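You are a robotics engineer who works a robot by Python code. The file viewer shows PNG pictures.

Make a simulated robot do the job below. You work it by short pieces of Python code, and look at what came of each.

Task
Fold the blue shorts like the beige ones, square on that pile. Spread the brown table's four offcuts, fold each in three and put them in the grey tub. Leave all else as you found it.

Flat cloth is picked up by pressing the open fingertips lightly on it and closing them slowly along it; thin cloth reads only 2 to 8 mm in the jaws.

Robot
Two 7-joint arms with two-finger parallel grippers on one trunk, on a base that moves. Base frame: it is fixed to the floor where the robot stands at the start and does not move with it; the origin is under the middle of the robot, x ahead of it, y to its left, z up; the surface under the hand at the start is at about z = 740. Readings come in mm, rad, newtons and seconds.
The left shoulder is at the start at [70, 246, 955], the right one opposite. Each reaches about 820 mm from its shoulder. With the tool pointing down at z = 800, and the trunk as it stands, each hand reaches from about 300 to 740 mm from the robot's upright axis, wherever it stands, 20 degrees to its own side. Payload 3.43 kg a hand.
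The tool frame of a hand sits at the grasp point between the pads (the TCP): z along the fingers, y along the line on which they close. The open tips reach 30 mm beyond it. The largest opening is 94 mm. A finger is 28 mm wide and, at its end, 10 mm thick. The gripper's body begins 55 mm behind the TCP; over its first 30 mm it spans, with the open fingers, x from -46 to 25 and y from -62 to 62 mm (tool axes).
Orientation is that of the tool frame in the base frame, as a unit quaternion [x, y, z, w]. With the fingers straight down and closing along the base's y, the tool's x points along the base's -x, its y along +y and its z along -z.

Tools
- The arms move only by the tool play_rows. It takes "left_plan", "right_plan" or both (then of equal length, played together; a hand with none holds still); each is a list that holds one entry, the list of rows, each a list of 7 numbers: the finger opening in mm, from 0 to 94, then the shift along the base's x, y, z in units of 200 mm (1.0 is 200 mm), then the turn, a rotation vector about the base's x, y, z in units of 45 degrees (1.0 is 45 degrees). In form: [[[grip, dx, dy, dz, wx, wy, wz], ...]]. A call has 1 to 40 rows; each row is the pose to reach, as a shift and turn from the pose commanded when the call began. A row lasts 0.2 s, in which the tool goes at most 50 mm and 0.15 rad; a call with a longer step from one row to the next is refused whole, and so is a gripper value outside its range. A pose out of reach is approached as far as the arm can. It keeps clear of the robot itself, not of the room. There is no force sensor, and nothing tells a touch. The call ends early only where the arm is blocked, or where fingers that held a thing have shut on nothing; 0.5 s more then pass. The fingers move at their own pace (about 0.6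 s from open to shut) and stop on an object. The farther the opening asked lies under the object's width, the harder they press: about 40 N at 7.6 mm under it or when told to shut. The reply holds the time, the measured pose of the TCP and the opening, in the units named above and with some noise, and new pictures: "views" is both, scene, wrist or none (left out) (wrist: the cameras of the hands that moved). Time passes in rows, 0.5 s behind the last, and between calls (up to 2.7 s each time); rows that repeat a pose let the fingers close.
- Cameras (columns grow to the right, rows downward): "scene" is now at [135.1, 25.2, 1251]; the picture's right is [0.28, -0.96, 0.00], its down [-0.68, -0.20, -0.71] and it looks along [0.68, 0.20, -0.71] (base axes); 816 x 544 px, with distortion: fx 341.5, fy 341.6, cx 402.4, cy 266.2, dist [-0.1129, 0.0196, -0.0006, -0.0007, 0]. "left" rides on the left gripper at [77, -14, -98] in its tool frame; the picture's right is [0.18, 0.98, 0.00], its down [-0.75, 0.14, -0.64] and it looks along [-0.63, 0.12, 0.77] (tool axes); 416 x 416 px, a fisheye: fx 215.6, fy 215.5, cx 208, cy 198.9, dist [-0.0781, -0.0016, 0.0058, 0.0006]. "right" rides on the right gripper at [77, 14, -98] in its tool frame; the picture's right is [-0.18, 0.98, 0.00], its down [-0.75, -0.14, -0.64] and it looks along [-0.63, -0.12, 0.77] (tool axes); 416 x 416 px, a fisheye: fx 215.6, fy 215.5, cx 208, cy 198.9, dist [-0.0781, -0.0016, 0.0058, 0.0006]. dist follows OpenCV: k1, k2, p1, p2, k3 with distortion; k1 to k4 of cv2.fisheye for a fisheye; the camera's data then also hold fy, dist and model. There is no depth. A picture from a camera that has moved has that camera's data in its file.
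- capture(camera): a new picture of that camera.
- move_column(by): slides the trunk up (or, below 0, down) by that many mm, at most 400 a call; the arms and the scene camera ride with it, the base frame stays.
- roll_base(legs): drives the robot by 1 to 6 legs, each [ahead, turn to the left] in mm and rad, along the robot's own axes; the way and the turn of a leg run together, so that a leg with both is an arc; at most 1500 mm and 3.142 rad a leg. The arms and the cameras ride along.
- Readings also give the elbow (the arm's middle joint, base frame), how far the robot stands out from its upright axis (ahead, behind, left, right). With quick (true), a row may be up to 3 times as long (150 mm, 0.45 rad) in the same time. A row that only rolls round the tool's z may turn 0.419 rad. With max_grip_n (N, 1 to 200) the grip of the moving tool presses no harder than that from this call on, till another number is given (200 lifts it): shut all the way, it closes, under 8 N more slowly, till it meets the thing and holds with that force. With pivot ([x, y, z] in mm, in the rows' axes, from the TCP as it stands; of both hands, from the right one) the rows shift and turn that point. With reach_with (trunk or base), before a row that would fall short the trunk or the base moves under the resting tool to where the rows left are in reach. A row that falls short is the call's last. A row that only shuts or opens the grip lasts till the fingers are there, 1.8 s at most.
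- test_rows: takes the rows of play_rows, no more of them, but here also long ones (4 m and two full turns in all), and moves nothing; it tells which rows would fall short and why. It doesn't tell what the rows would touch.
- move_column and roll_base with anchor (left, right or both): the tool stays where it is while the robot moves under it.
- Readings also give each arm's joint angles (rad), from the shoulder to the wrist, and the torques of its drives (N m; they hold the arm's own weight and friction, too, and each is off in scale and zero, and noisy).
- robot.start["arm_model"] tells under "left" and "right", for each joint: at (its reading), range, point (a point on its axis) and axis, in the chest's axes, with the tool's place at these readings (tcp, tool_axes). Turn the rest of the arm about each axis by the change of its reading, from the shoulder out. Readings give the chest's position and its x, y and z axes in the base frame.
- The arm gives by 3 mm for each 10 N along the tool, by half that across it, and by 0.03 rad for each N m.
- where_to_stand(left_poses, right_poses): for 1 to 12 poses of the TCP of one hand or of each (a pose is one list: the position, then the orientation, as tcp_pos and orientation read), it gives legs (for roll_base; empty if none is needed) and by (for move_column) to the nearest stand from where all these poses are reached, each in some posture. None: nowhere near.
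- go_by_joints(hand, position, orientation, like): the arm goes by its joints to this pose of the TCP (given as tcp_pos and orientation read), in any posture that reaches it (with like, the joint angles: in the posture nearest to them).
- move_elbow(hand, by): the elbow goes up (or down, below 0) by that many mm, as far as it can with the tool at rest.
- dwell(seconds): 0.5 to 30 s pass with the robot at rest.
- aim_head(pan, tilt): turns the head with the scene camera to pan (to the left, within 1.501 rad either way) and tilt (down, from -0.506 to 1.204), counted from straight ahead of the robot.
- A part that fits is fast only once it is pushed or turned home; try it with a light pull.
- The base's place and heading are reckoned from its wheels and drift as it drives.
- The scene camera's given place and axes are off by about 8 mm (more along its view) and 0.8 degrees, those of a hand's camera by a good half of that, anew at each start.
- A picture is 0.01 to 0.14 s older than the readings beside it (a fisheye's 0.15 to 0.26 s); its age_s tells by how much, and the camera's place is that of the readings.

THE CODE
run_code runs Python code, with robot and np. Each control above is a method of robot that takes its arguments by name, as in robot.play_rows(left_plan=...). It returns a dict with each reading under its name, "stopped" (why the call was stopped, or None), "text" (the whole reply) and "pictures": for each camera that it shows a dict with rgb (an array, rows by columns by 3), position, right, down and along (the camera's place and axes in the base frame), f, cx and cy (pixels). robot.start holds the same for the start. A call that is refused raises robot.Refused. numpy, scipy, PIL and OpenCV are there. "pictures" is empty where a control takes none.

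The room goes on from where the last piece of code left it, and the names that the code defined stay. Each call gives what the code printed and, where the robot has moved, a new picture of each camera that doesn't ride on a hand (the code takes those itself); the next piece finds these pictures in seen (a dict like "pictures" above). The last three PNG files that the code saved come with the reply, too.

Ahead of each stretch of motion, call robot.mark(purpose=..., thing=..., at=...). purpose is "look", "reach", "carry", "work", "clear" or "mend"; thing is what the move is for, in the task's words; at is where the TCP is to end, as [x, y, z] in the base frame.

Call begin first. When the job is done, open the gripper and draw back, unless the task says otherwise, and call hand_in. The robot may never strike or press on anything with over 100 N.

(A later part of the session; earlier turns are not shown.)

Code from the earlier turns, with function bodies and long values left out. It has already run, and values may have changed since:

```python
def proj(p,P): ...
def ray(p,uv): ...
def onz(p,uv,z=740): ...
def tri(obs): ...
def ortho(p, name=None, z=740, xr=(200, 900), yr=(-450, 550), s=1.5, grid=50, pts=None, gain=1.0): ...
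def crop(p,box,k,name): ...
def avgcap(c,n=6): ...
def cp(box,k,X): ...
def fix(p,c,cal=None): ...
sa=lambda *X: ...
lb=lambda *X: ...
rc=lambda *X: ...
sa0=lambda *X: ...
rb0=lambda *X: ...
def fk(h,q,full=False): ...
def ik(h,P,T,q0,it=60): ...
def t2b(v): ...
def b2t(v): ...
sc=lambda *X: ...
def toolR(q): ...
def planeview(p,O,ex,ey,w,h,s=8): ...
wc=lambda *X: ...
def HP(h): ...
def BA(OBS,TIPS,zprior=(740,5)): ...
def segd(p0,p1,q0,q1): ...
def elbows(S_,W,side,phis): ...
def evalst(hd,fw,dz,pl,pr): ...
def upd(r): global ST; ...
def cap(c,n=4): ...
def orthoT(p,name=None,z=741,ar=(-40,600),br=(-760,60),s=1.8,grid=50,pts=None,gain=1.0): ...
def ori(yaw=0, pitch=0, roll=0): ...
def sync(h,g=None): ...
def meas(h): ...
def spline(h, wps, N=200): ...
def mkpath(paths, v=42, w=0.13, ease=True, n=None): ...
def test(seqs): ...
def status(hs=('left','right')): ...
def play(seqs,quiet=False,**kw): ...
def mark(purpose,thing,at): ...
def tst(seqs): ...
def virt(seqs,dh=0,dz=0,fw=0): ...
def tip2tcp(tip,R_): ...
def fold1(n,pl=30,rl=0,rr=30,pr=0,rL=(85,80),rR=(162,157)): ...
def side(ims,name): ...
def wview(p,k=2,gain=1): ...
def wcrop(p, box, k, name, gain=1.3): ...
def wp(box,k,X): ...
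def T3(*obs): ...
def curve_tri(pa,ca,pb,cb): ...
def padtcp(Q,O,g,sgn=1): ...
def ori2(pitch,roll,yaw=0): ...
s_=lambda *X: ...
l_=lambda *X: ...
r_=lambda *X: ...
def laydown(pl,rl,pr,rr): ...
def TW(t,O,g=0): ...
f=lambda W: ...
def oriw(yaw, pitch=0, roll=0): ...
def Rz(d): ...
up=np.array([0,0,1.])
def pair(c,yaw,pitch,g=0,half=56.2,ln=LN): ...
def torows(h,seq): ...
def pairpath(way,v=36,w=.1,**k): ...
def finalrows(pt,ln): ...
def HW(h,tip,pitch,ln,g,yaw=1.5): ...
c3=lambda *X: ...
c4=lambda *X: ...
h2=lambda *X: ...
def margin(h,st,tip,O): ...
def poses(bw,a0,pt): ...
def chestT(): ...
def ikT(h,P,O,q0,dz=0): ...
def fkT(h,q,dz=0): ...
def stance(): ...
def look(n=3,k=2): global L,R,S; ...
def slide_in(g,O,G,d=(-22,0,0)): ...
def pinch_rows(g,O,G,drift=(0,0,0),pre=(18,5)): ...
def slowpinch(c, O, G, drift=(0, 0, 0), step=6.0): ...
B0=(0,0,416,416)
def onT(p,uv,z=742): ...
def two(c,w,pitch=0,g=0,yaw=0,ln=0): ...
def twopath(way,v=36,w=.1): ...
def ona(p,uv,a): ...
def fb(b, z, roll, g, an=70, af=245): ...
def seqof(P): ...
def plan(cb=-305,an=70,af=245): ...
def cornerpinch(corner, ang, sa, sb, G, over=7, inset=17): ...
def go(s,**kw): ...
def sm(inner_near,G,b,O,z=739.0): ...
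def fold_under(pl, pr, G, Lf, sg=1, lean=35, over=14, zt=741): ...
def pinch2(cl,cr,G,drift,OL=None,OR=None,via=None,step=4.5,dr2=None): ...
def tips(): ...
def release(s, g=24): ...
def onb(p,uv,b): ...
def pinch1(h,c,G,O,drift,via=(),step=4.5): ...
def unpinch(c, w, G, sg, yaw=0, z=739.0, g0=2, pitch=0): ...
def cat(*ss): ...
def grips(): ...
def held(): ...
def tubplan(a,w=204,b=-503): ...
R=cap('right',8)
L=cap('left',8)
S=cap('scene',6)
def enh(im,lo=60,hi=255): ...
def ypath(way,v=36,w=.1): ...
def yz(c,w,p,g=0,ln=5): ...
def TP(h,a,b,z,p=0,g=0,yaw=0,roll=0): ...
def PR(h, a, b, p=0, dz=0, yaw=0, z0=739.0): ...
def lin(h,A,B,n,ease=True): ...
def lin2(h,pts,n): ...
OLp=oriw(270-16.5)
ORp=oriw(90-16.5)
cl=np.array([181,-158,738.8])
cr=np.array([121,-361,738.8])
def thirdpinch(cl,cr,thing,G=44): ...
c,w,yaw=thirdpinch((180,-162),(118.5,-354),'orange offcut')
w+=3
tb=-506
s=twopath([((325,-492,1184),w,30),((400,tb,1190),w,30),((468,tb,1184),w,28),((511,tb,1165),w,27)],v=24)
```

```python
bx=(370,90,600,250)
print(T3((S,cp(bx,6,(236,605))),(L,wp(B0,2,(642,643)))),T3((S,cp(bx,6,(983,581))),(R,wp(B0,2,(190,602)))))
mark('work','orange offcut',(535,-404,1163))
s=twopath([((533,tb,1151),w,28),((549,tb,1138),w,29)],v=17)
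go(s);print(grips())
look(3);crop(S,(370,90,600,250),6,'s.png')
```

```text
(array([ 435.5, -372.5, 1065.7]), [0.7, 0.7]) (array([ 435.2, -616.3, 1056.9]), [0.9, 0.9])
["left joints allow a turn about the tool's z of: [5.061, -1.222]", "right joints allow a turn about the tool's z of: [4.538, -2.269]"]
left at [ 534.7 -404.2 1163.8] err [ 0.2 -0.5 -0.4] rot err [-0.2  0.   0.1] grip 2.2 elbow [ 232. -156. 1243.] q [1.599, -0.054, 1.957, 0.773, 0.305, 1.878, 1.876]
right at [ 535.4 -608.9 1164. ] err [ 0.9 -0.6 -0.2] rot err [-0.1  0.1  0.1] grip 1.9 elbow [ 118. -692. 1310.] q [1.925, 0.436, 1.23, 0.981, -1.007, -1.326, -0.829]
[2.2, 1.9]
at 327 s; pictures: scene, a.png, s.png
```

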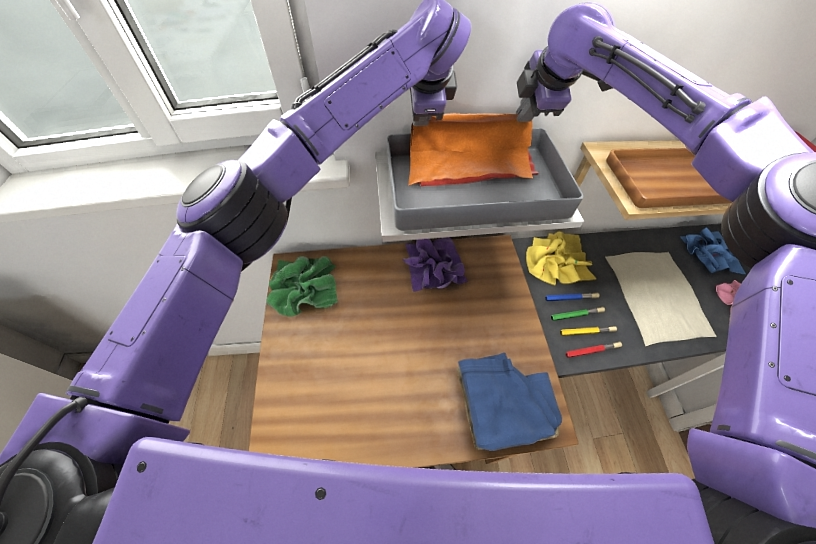

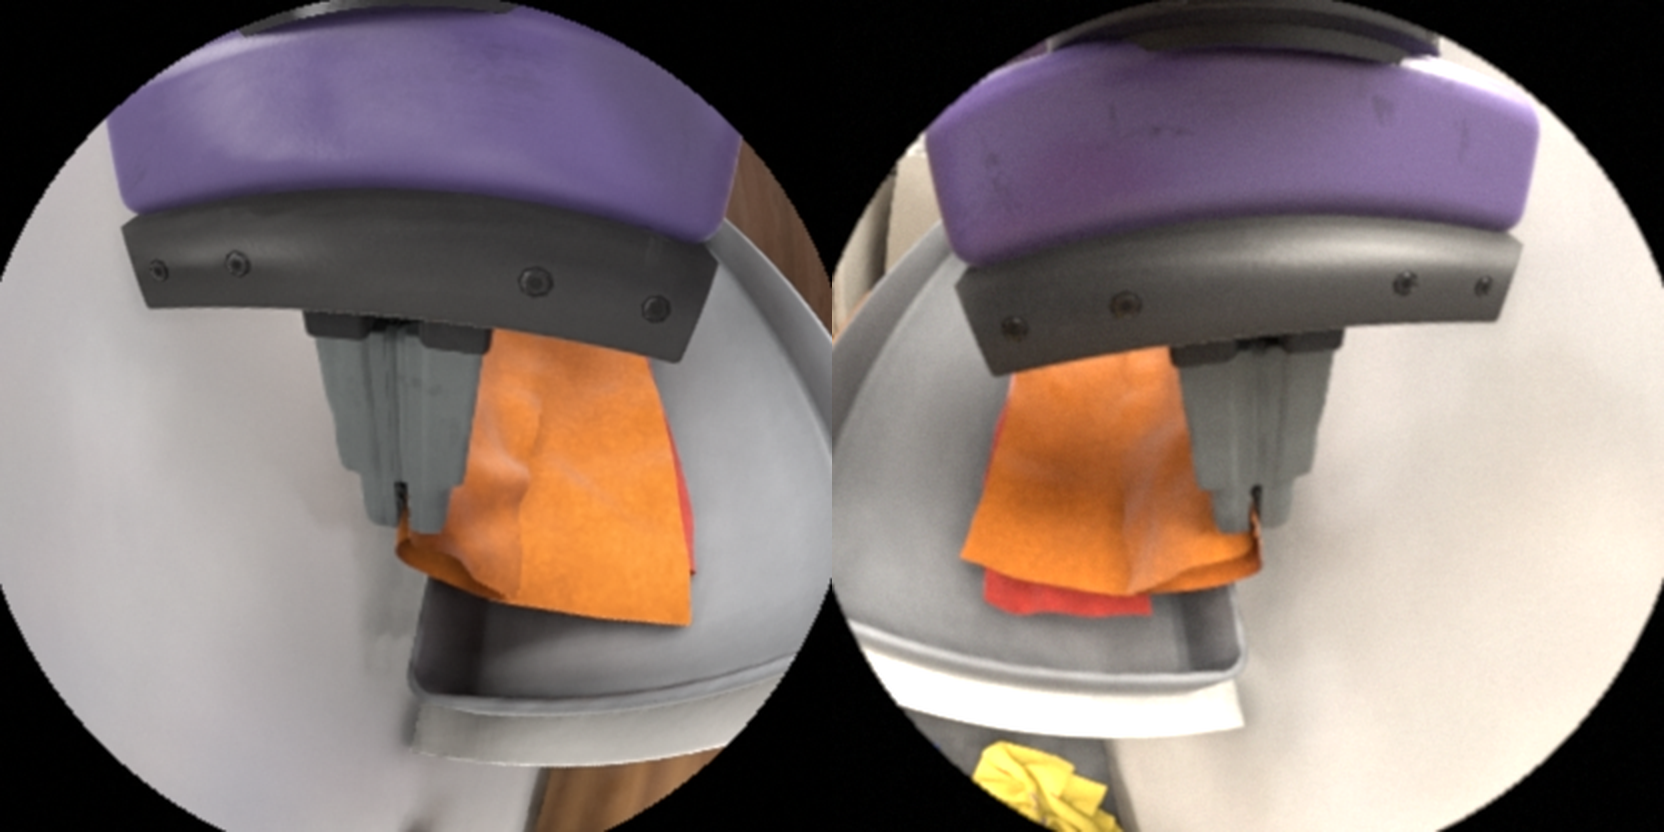

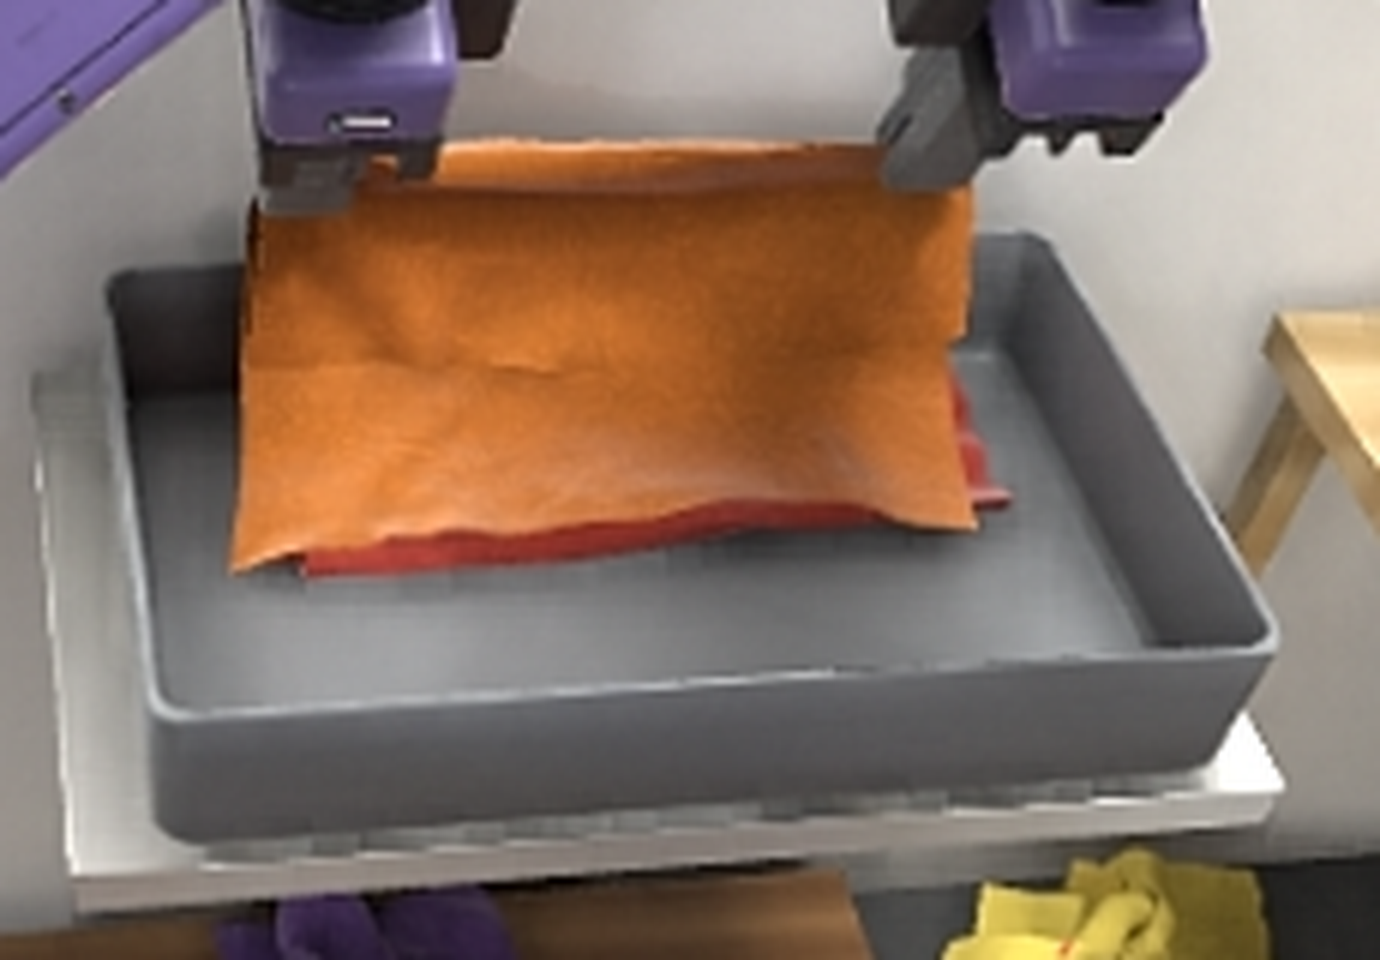

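```python
print(T3((S,cp(bx,6,(230,573))),(L,wp(B0,2,(690,625)))),T3((S,cp(bx,6,(977,529))),(R,wp(B0,2,(129,558)))))
print('short leg',T3((S,cp(bx,6,(243,366))),(L,wp(B0,2,(517,599)))),T3((S,cp(bx,6,(965,338))),(R,wp(B0,2,(298,592)))))
print([onT(S,cp(bx,6,p),1070) for p in ((400,540),(600,520),(800,502))])
```

```text
(array([ 455.1, -372.4, 1061. ]), [0.5, 0.5]) (array([ 447.3, -614.7, 1068.5]), [0.8, 0.8])
short leg (array([ 524.1, -384.2, 1088.6]), [1.0, 1.0]) (array([ 518.1, -627.2, 1090.9]), [1.5, 1.5])
[array([ 455.1, -426. , 1070. ]), array([ 458.7, -491.6, 1070. ]), array([ 462. , -559.1, 1070. ])]
at 327 s; pictures: none, as the robot has not moved
```

```python
mark('work','orange offcut',(454,-404,1106))
s=twopath([((542,tb,1127),w,30),((517,tb,1115),w,31),((491,tb,1098),w,32),((470,tb,1080),w,32)],v=17)
go(s);print(grips())
look(3);crop(S,(370,90,600,250),6,'s.png')
side([orthoT(L,None,1070,(400,580),(-520,-340),3.5,25),orthoT(R,None,1070,(400,580),(-660,-480),3.5,25)],'o.png')
```

```text
["left joints allow a turn about the tool's z of: [5.585, -1.571]", "right joints allow a turn about the tool's z of: [5.061, -2.443]"]
left at [ 454.3 -403.9 1104.6] err [ 0.2 -0.2 -0.8] rot err [-0.3  0.1 -0. ] grip 2.2 elbow [ 245.  -93. 1197.] q [1.443, 0.171, 1.852, 1.368, 0.194, 1.997, 2.154]
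right at [ 454.6 -608.2 1104.9] err [ 0.5  0.1 -0.5] rot err [-0.1 -0.1  0.1] grip 1.9 elbow [  60. -766. 1305.] q [1.981, 0.761, 1.136, 1.588, -1.326, -1.145, -0.545]
[2.2, 1.9]
at 329 s; pictures: scene, a.png, s.png, o.png
```

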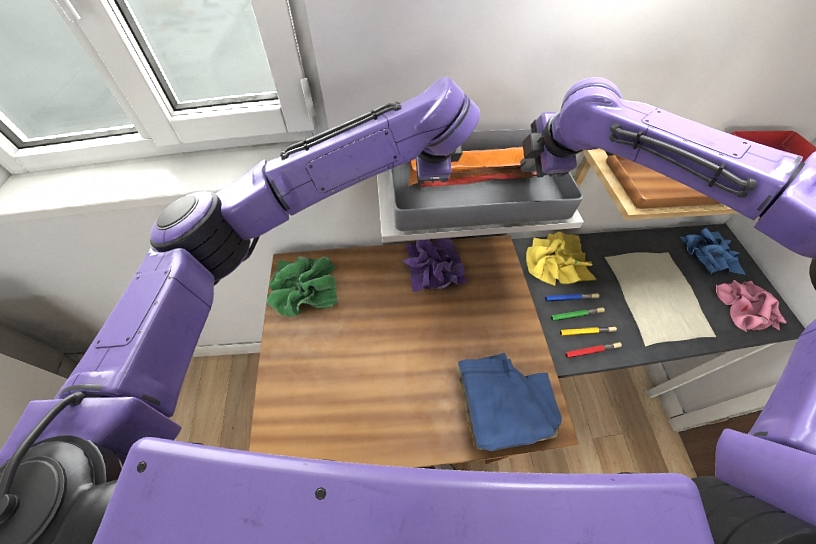

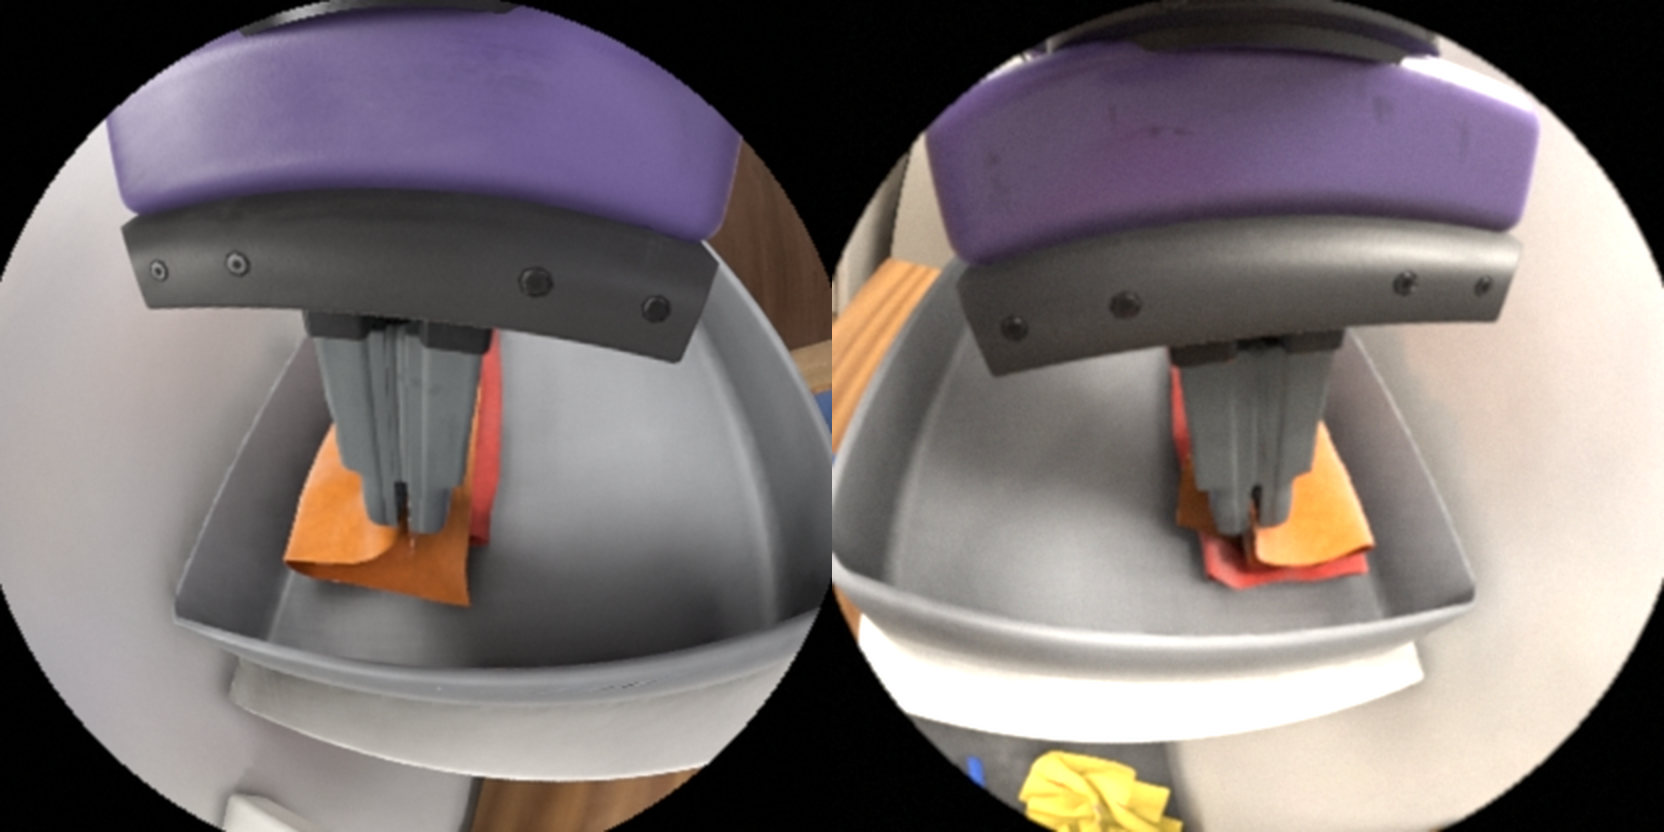

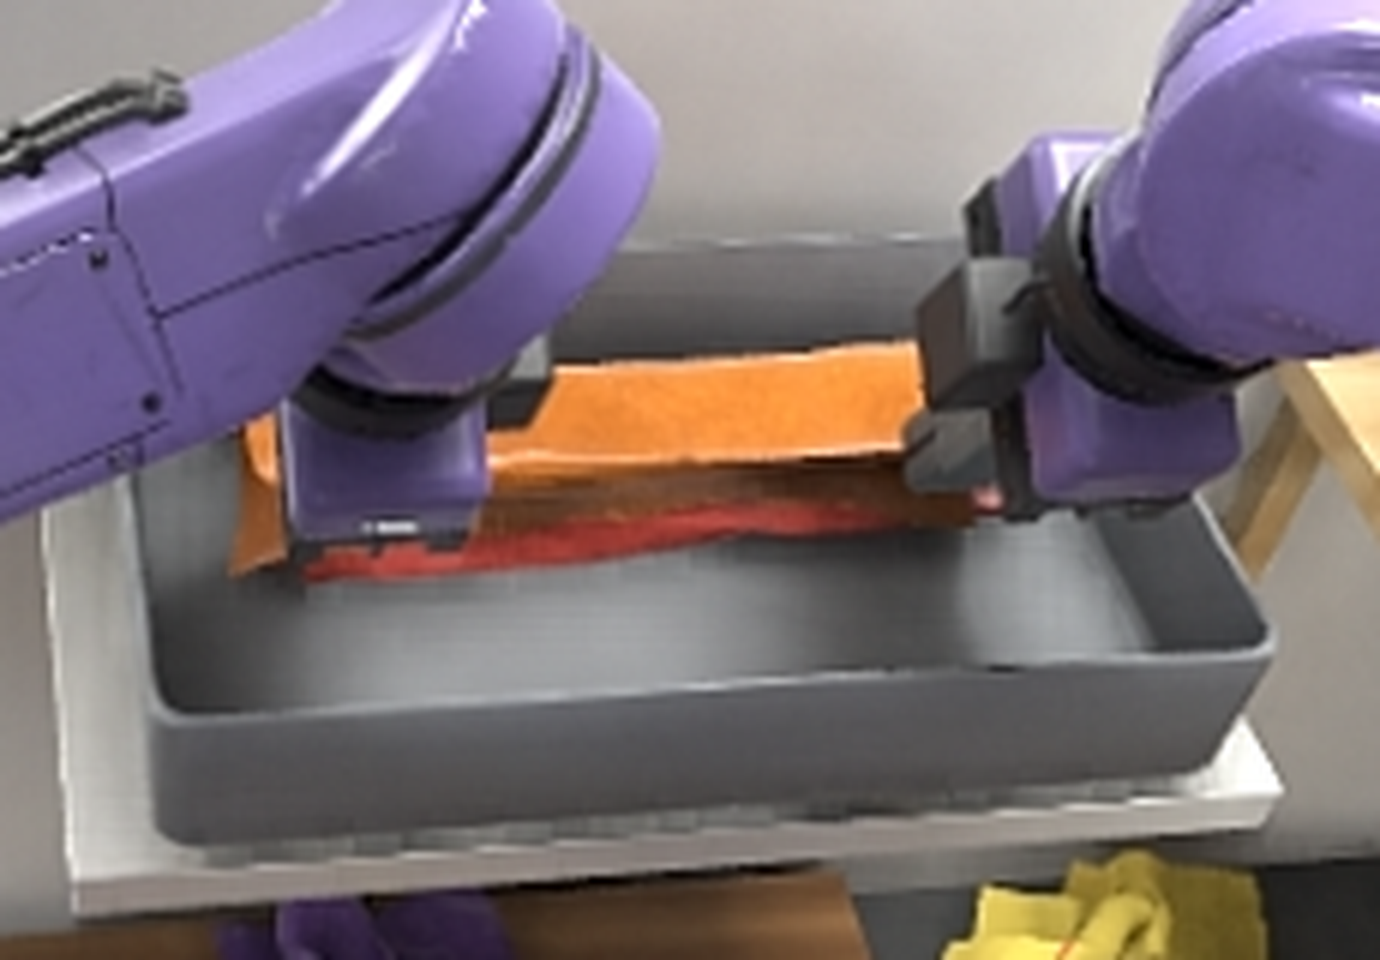

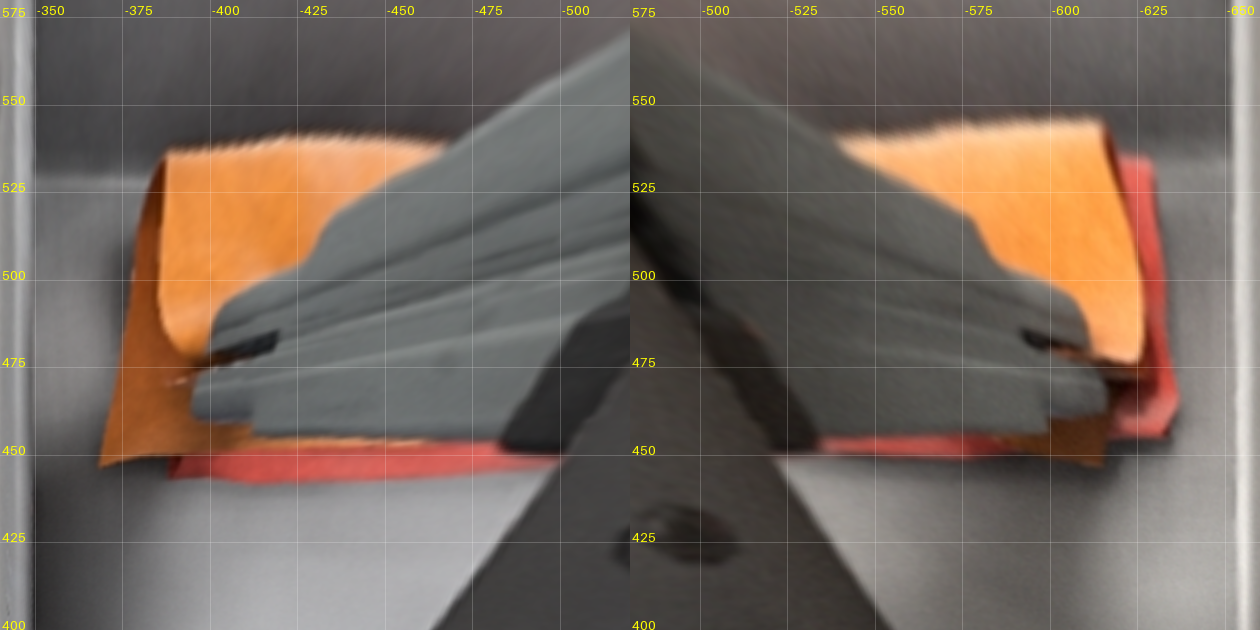

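```python
mark('clear','orange offcut',(455,-400,1150))
s=release(seqof([two((467,tb+5,1076),w,32)]),24)
go(s,quiet=True)
s=twopath([((459,tb+5,1088),w,31,26),((455,tb+3,1112),w,24,36),((472,tb,1122),w,12,44)],v=24)
go(s)
look(3);crop(S,(370,90,600,250),6,'s.png')
side([orthoT(L,None,1072,(400,580),(-560,-340),3.5,25),orthoT(R,None,1072,(400,580),(-660,-440),3.5,25)],'o.png')
```

```text
["left joints allow a turn about the tool's z of: [5.585, -1.571]", "right joints allow a turn about the tool's z of: [5.061, -2.443]"]
["left joints allow a turn about the tool's z of: [4.887, -1.571]", "right joints allow a turn about the tool's z of: [4.363, -2.443]"]
left at [ 465.1 -404.2 1151.2] err [-0.7 -0.5 -0.1] rot err [-0.   0.  -0.1] grip 42.5 elbow [ 236. -142. 1246.] q [1.607, -0.002, 1.92, 0.895, 0.426, 2.183, 1.794]
right at [ 466.3 -607.9 1150.6] err [ 0.5  0.4 -0.7] rot err [-0.2  0.2 -0. ] grip 45.1 elbow [ 105. -703. 1325.] q [1.997, 0.483, 1.154, 1.094, -0.728, -1.648, -0.696]
at 332 s; pictures: scene, a.png, s.png, o.png
```

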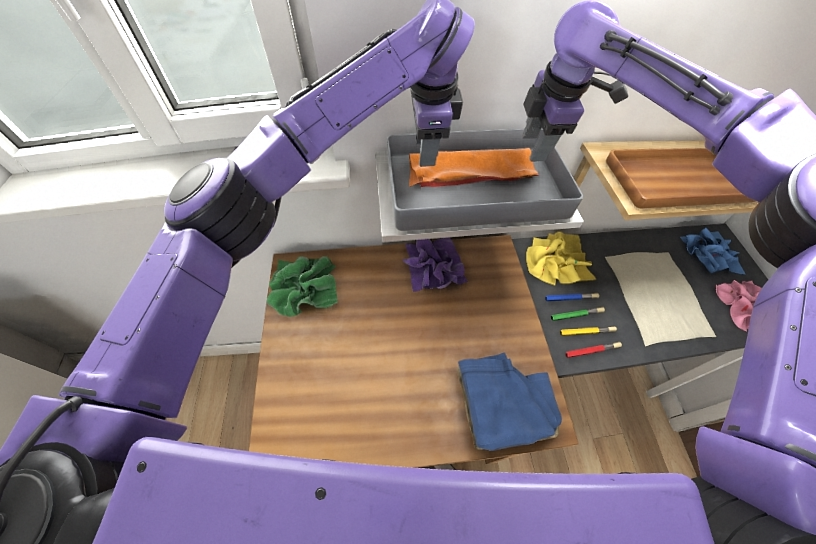

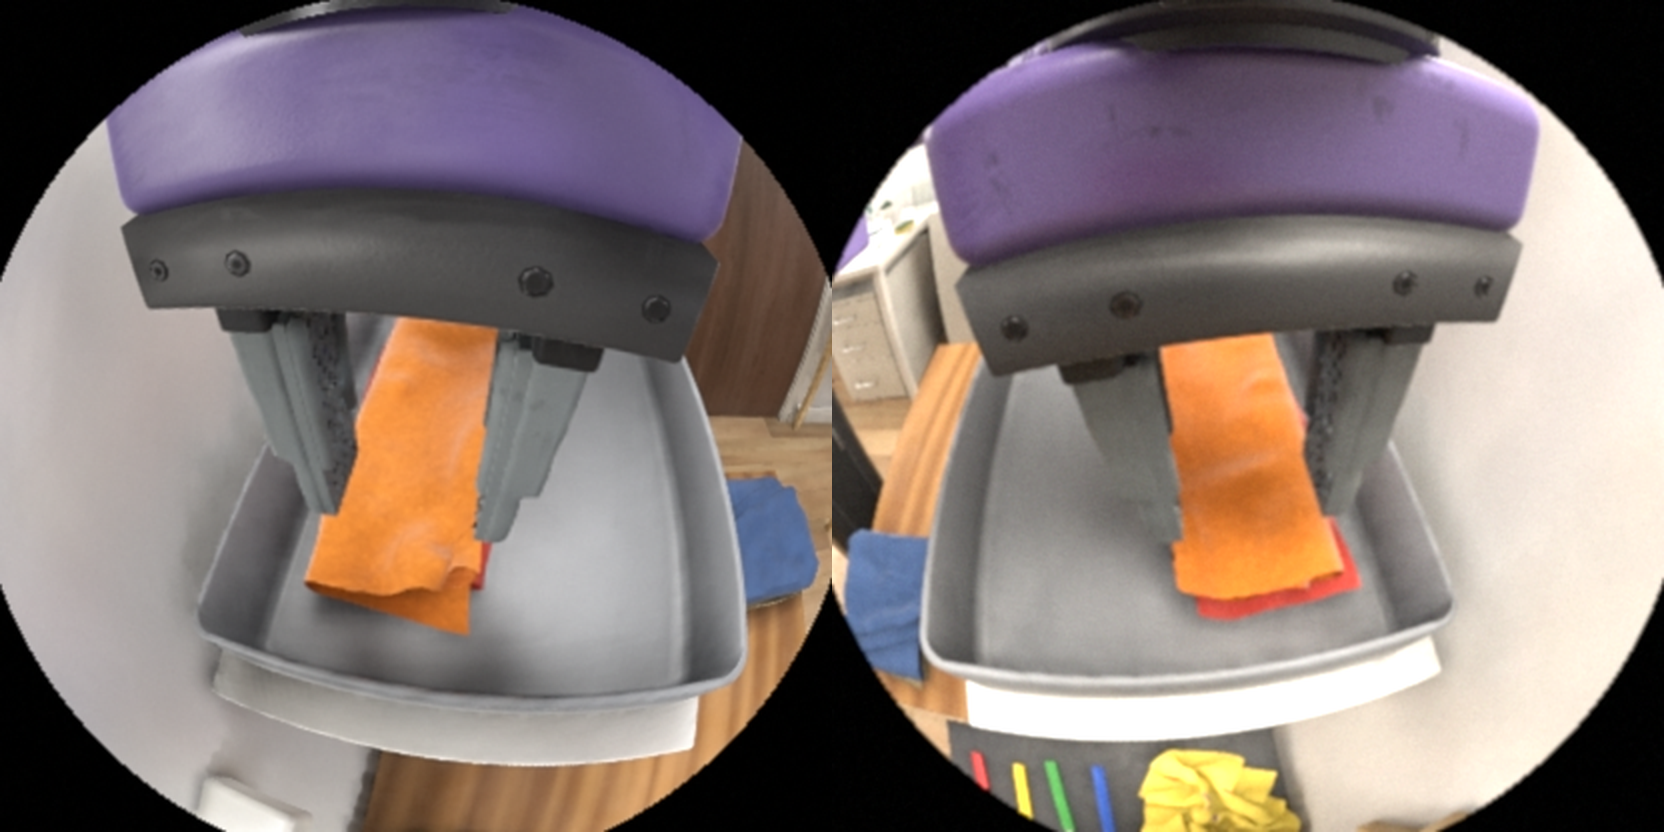

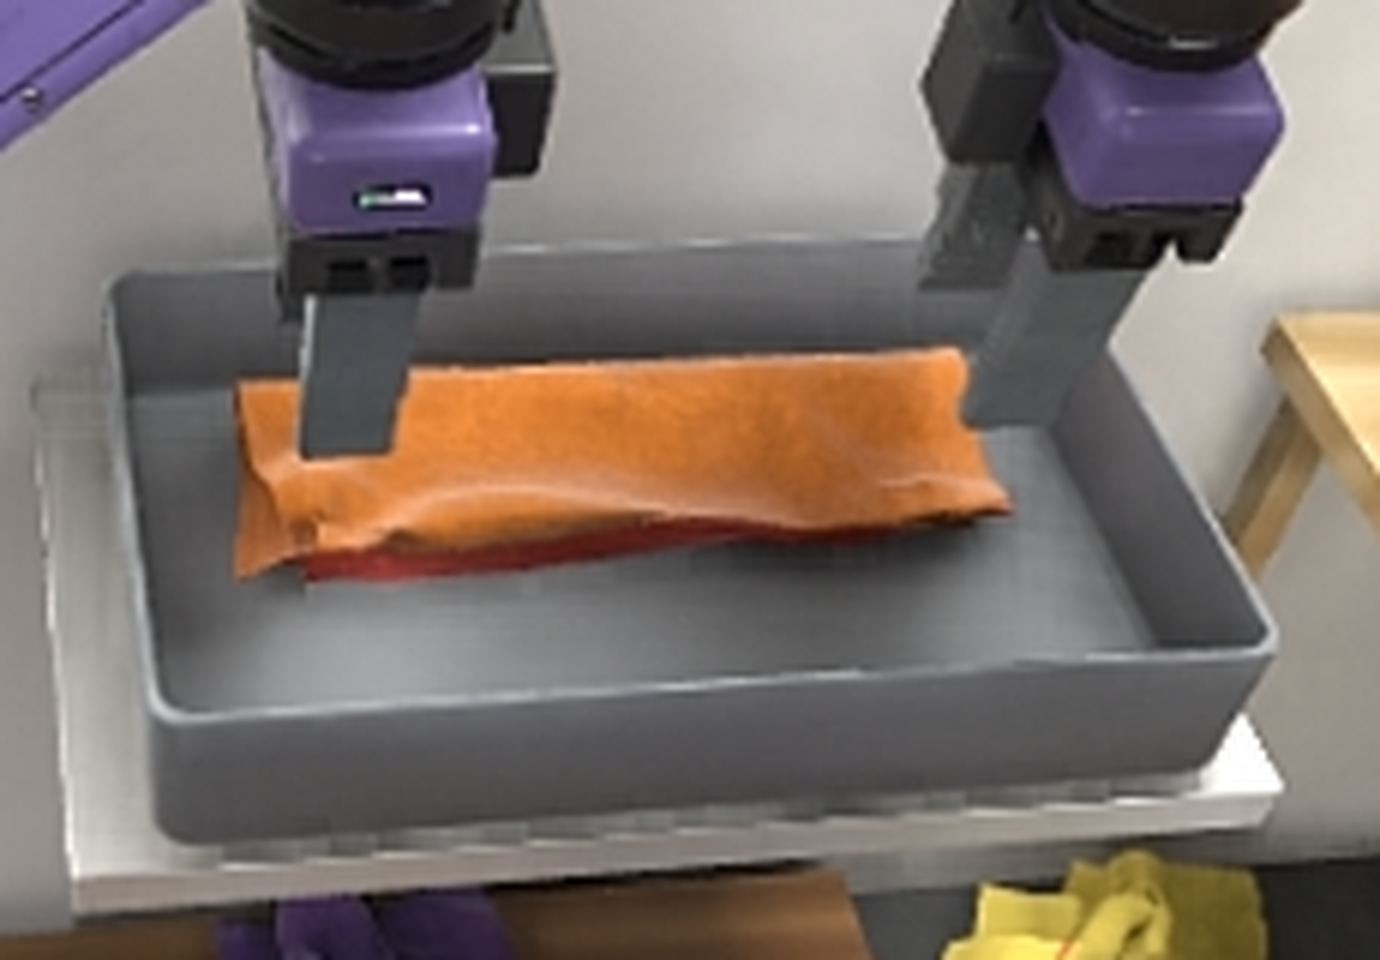

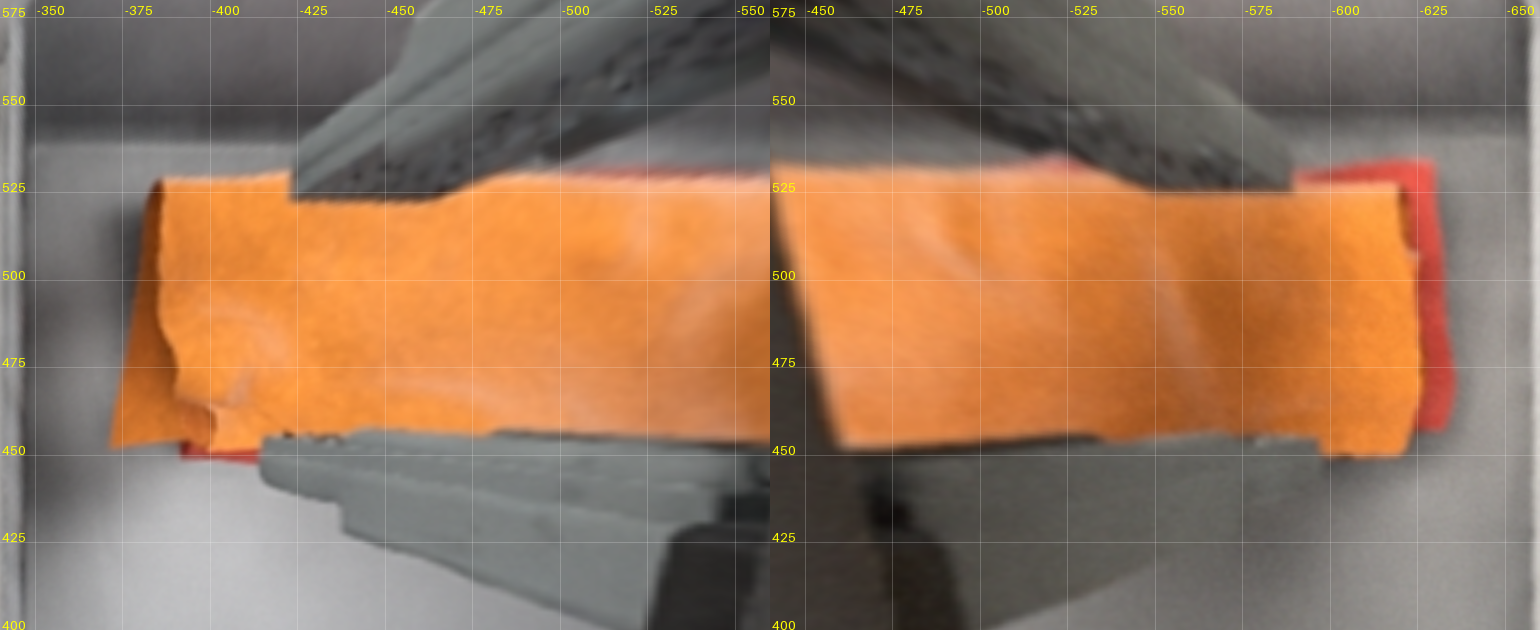

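```python
mark('reach','orange offcut',(486,-418,1090))
s=twopath([((484,tb,1095),190,5,36),((486,tb,1072),180,1.5,32),((486,tb,1062.5),180,1,32)],v=16)
go(s)
```

```text
Traceback (most recent call last):
  File "code191", line 3, in <module>
    go(s)
    ~~^^^
  File "code98", line 4, in go
    if not t.startswith('every row'): raise RuntimeError(t)
                                      ^^^^^^^^^^^^^^^^^^^^^
RuntimeError: left hand would fall short: row 4, 5 (row 4: the arm is stretched; short by 12.0 mm and 0.035 rad; no clear posture reaches the last pose from here; it does with the base 100.0 mm ahead and 0.0 to the left; it does with the tool turned by [0.07, -0.524, 0.0] rad about the base axes; with reach_with the robot looks for a place from which the rows are in reach)
at 332 s; pictures: scene
```

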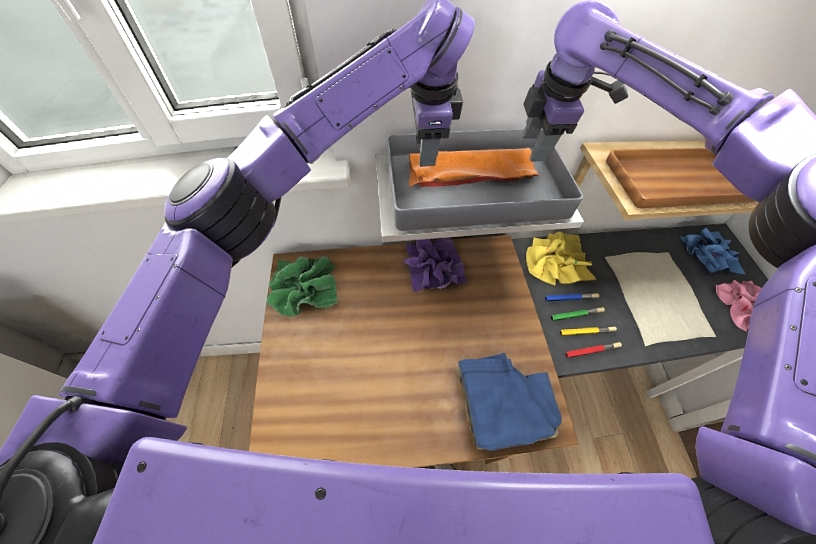

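```python
mark('reach','orange offcut',(480,-413,1092))
s=twopath([((482,tb,1095),194,9,24),((484,tb,1074),186,7.5,14),((484,tb,1063.5),186,7,14)],v=16)
go(s)
```

```text
["left joints allow a turn about the tool's z of: [4.887, -1.396]", "right joints allow a turn about the tool's z of: [4.189, -2.443]"]
left at [ 480.5 -413.6 1092.6] err [ 0.1 -0.6 -0.7] rot err [ 0.1 -0.2 -0.1] grip 14.4 elbow [ 227. -174. 1227.] q [1.541, -0.12, 1.932, 0.646, 0.456, 2.073, 1.74]
right at [ 481.1 -599.6 1093. ] err [ 0.8 -0.6 -0.3] rot err [ 0.4 -0.  -0.2] grip 14.1 elbow [ 131. -678. 1293.] q [1.861, 0.379, 1.162, 0.923, -0.71, -1.66, -0.747]
at 334 s; pictures: scene
```

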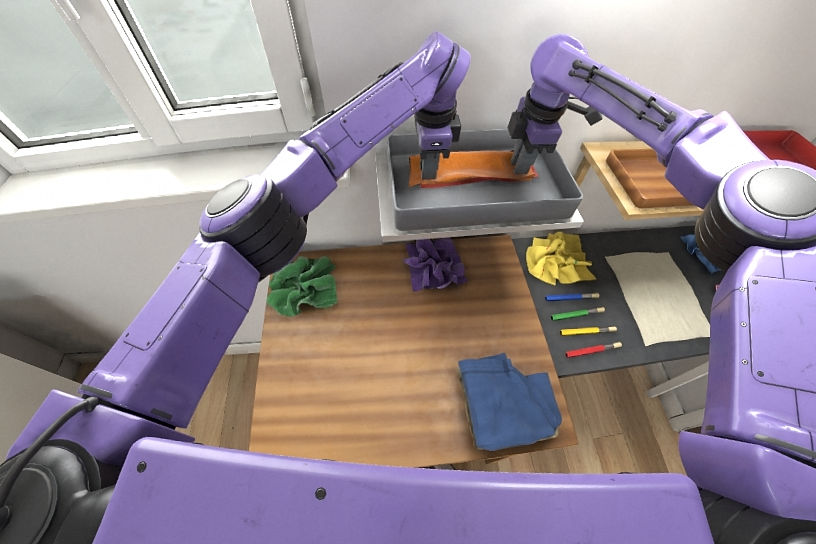

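```python
mark('carry','red and orange offcuts',(452,-413,1090))
s=seqof([two((483,tb,1060.3),186,7,14),two((478,tb,1060.1),186,6.8,14),two((467,tb,1060),186,6.4,14),two((456,tb,1059.9),186,6,14)])
go(s)
look(3);crop(S,(370,90,600,250),6,'s.png')
```

```text
["left joints allow a turn about the tool's z of: [5.061, -1.571]", "right joints allow a turn about the tool's z of: [4.363, -2.443]"]
left at [ 452.2 -413.  1089.9] err [-0.6 -0.   0.2] rot err [ 0.1 -0.2 -0. ] grip 14.4 elbow [ 235. -149. 1215.] q [1.503, -0.026, 1.913, 0.873, 0.452, 2.147, 1.824]
right at [ 452.8 -599.2 1089.9] err [-0.  -0.2  0.2] rot err [ 0.2 -0.3 -0.1] grip 14.1 elbow [ 113. -703. 1304.] q [1.915, 0.478, 1.126, 1.126, -0.728, -1.623, -0.681]
at 335 s; pictures: scene, a.png, s.png
```

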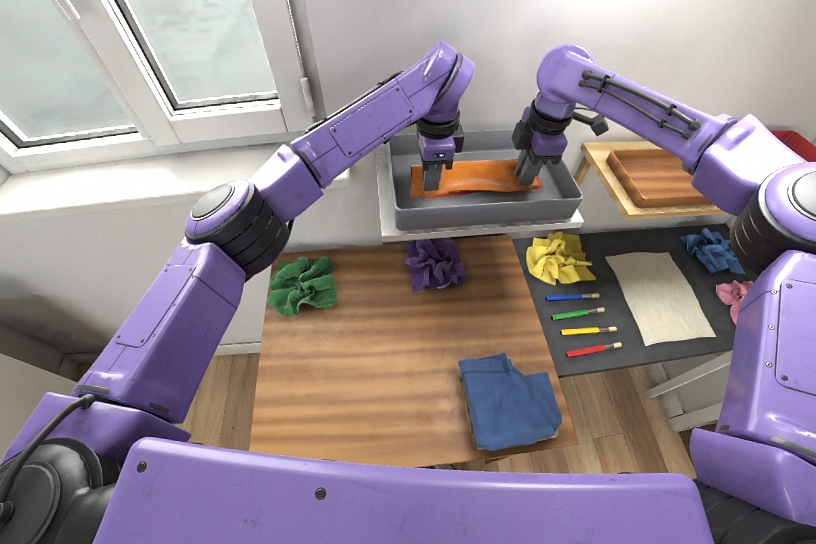

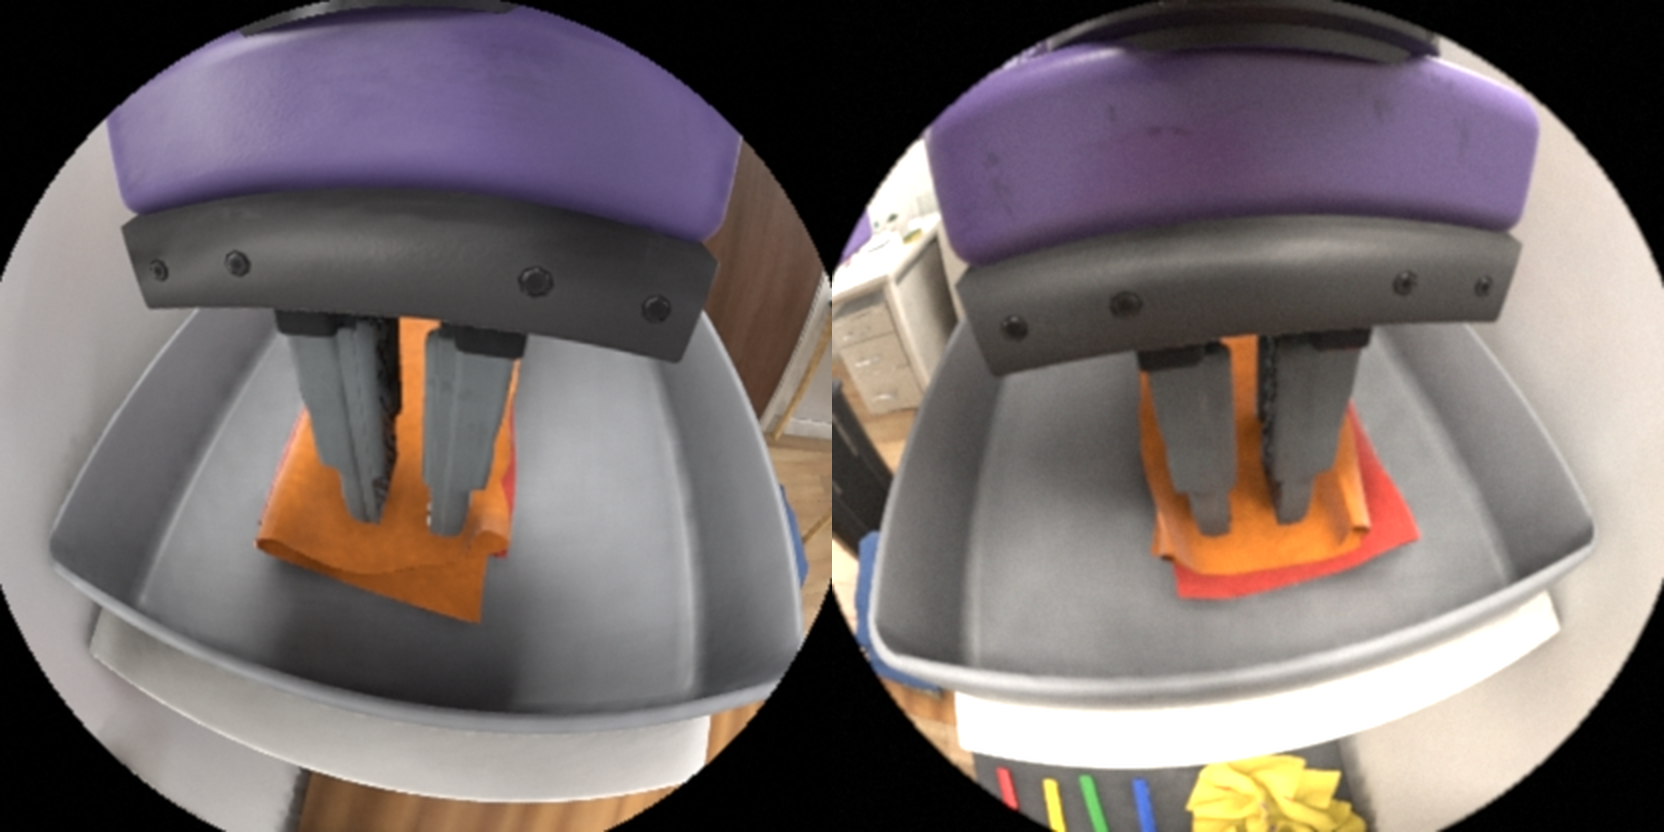

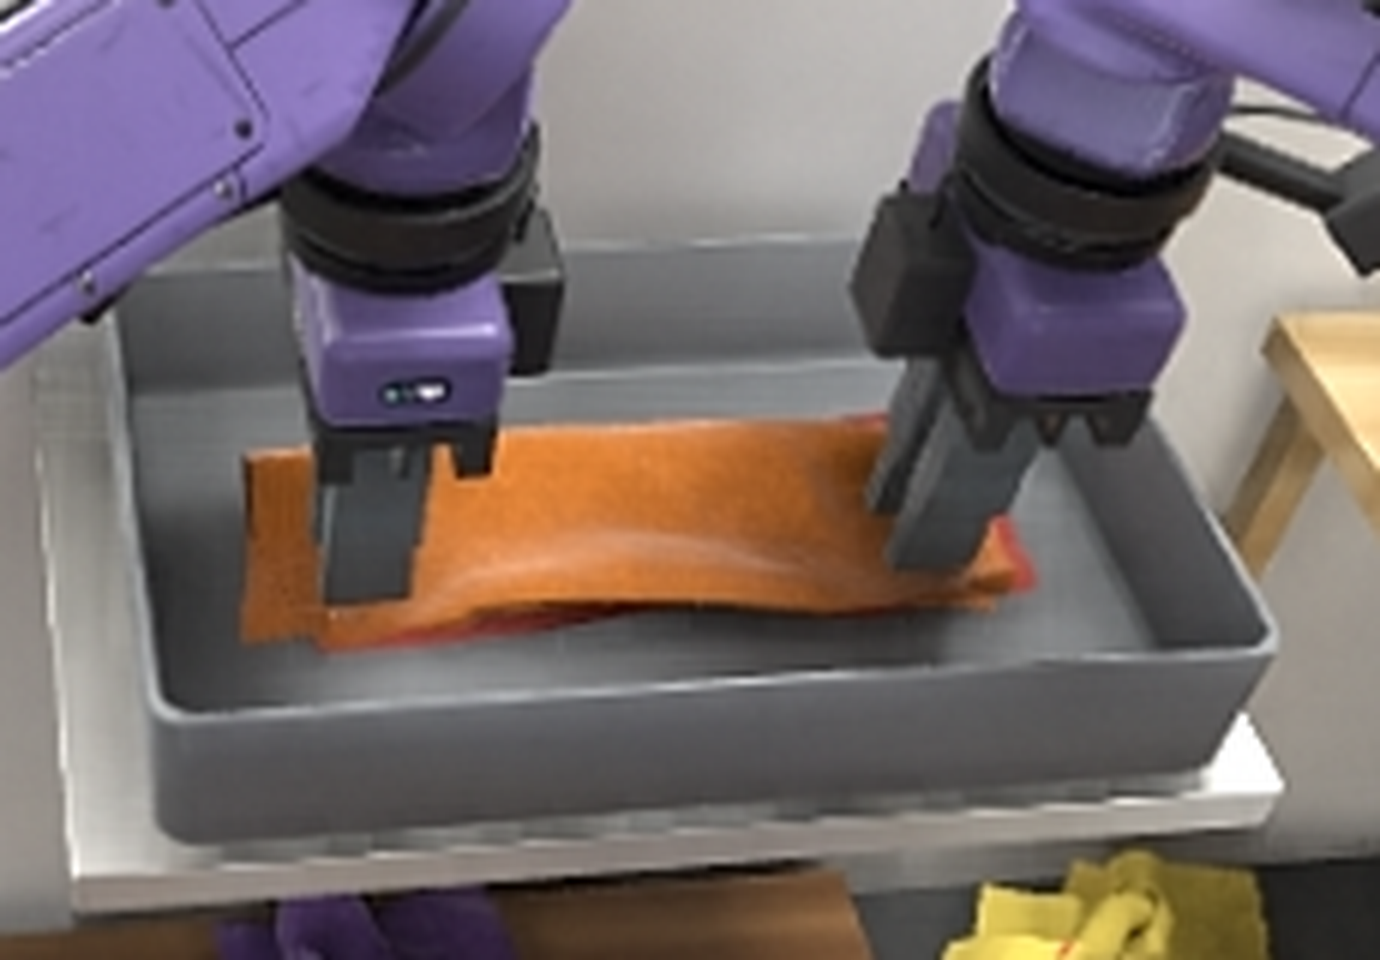

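```python
mark('carry','red and orange offcuts',(398,-413,1088))
s=seqof([two((a,tb,z),186,p,14) for a,z,p in ((452,1058.7,5.6),(441,1058.4,5),(428,1058.2,4.3),(415,1058,3.6),(405,1057.9,3),(400,1057.8,3))])
go(s)
mark('clear','red and orange offcuts',(385,-395,1185))
s=twopath([((401,tb,1085),188,4,16),((402,tb,1125),200,10,50),((390,tb+6,1160),214,18,72)],v=28)
go(s)
look(3);crop(S,(370,90,600,250),6,'s.png')
side([orthoT(L,None,1070,(340,520),(-650,-350),3,25),orthoT(R,None,1070,(340,520),(-650,-350),3,25)],'o.png')
```

```text
["left joints allow a turn about the tool's z of: [5.236, -1.745]", "right joints allow a turn about the tool's z of: [4.538, -2.618]"]
left at [ 398.3 -413.  1088.8] err [-0.2  0.   1. ] rot err [ 0.1 -0.1 -0.1] grip 14.4 elbow [ 241. -122. 1203.] q [1.463, 0.072, 1.902, 1.15, 0.468, 2.26, 1.936]
right at [ 398.4 -599.2 1089. ] err [-0.1 -0.2  1.2] rot err [ 0.1 -0.1 -0.2] grip 14.1 elbow [  84. -738. 1315.] q [1.991, 0.625, 1.101, 1.4, -0.726, -1.651, -0.559]
["left joints allow a turn about the tool's z of: [5.236, -1.396]", "right joints allow a turn about the tool's z of: [4.712, -2.793]"]
left at [ 380.9 -393.1 1188. ] err [ 0.2 -0.1 -0.5] rot err [ 0.2 -0.   0.1] grip 72.2 elbow [ 244.  -87. 1256.] q [1.646, 0.192, 1.892, 1.433, 0.4, 2.349, 2.016]
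right at [ 381.5 -606.8 1188.1] err [ 0.8  0.2 -0.4] rot err [ 0.2 -0.1 -0.2] grip 72.5 elbow [  29. -770. 1346.] q [2.206, 0.799, 1.148, 1.637, -0.845, -1.597, -0.485]
at 339 s; pictures: scene, a.png, s.png, o.png
```

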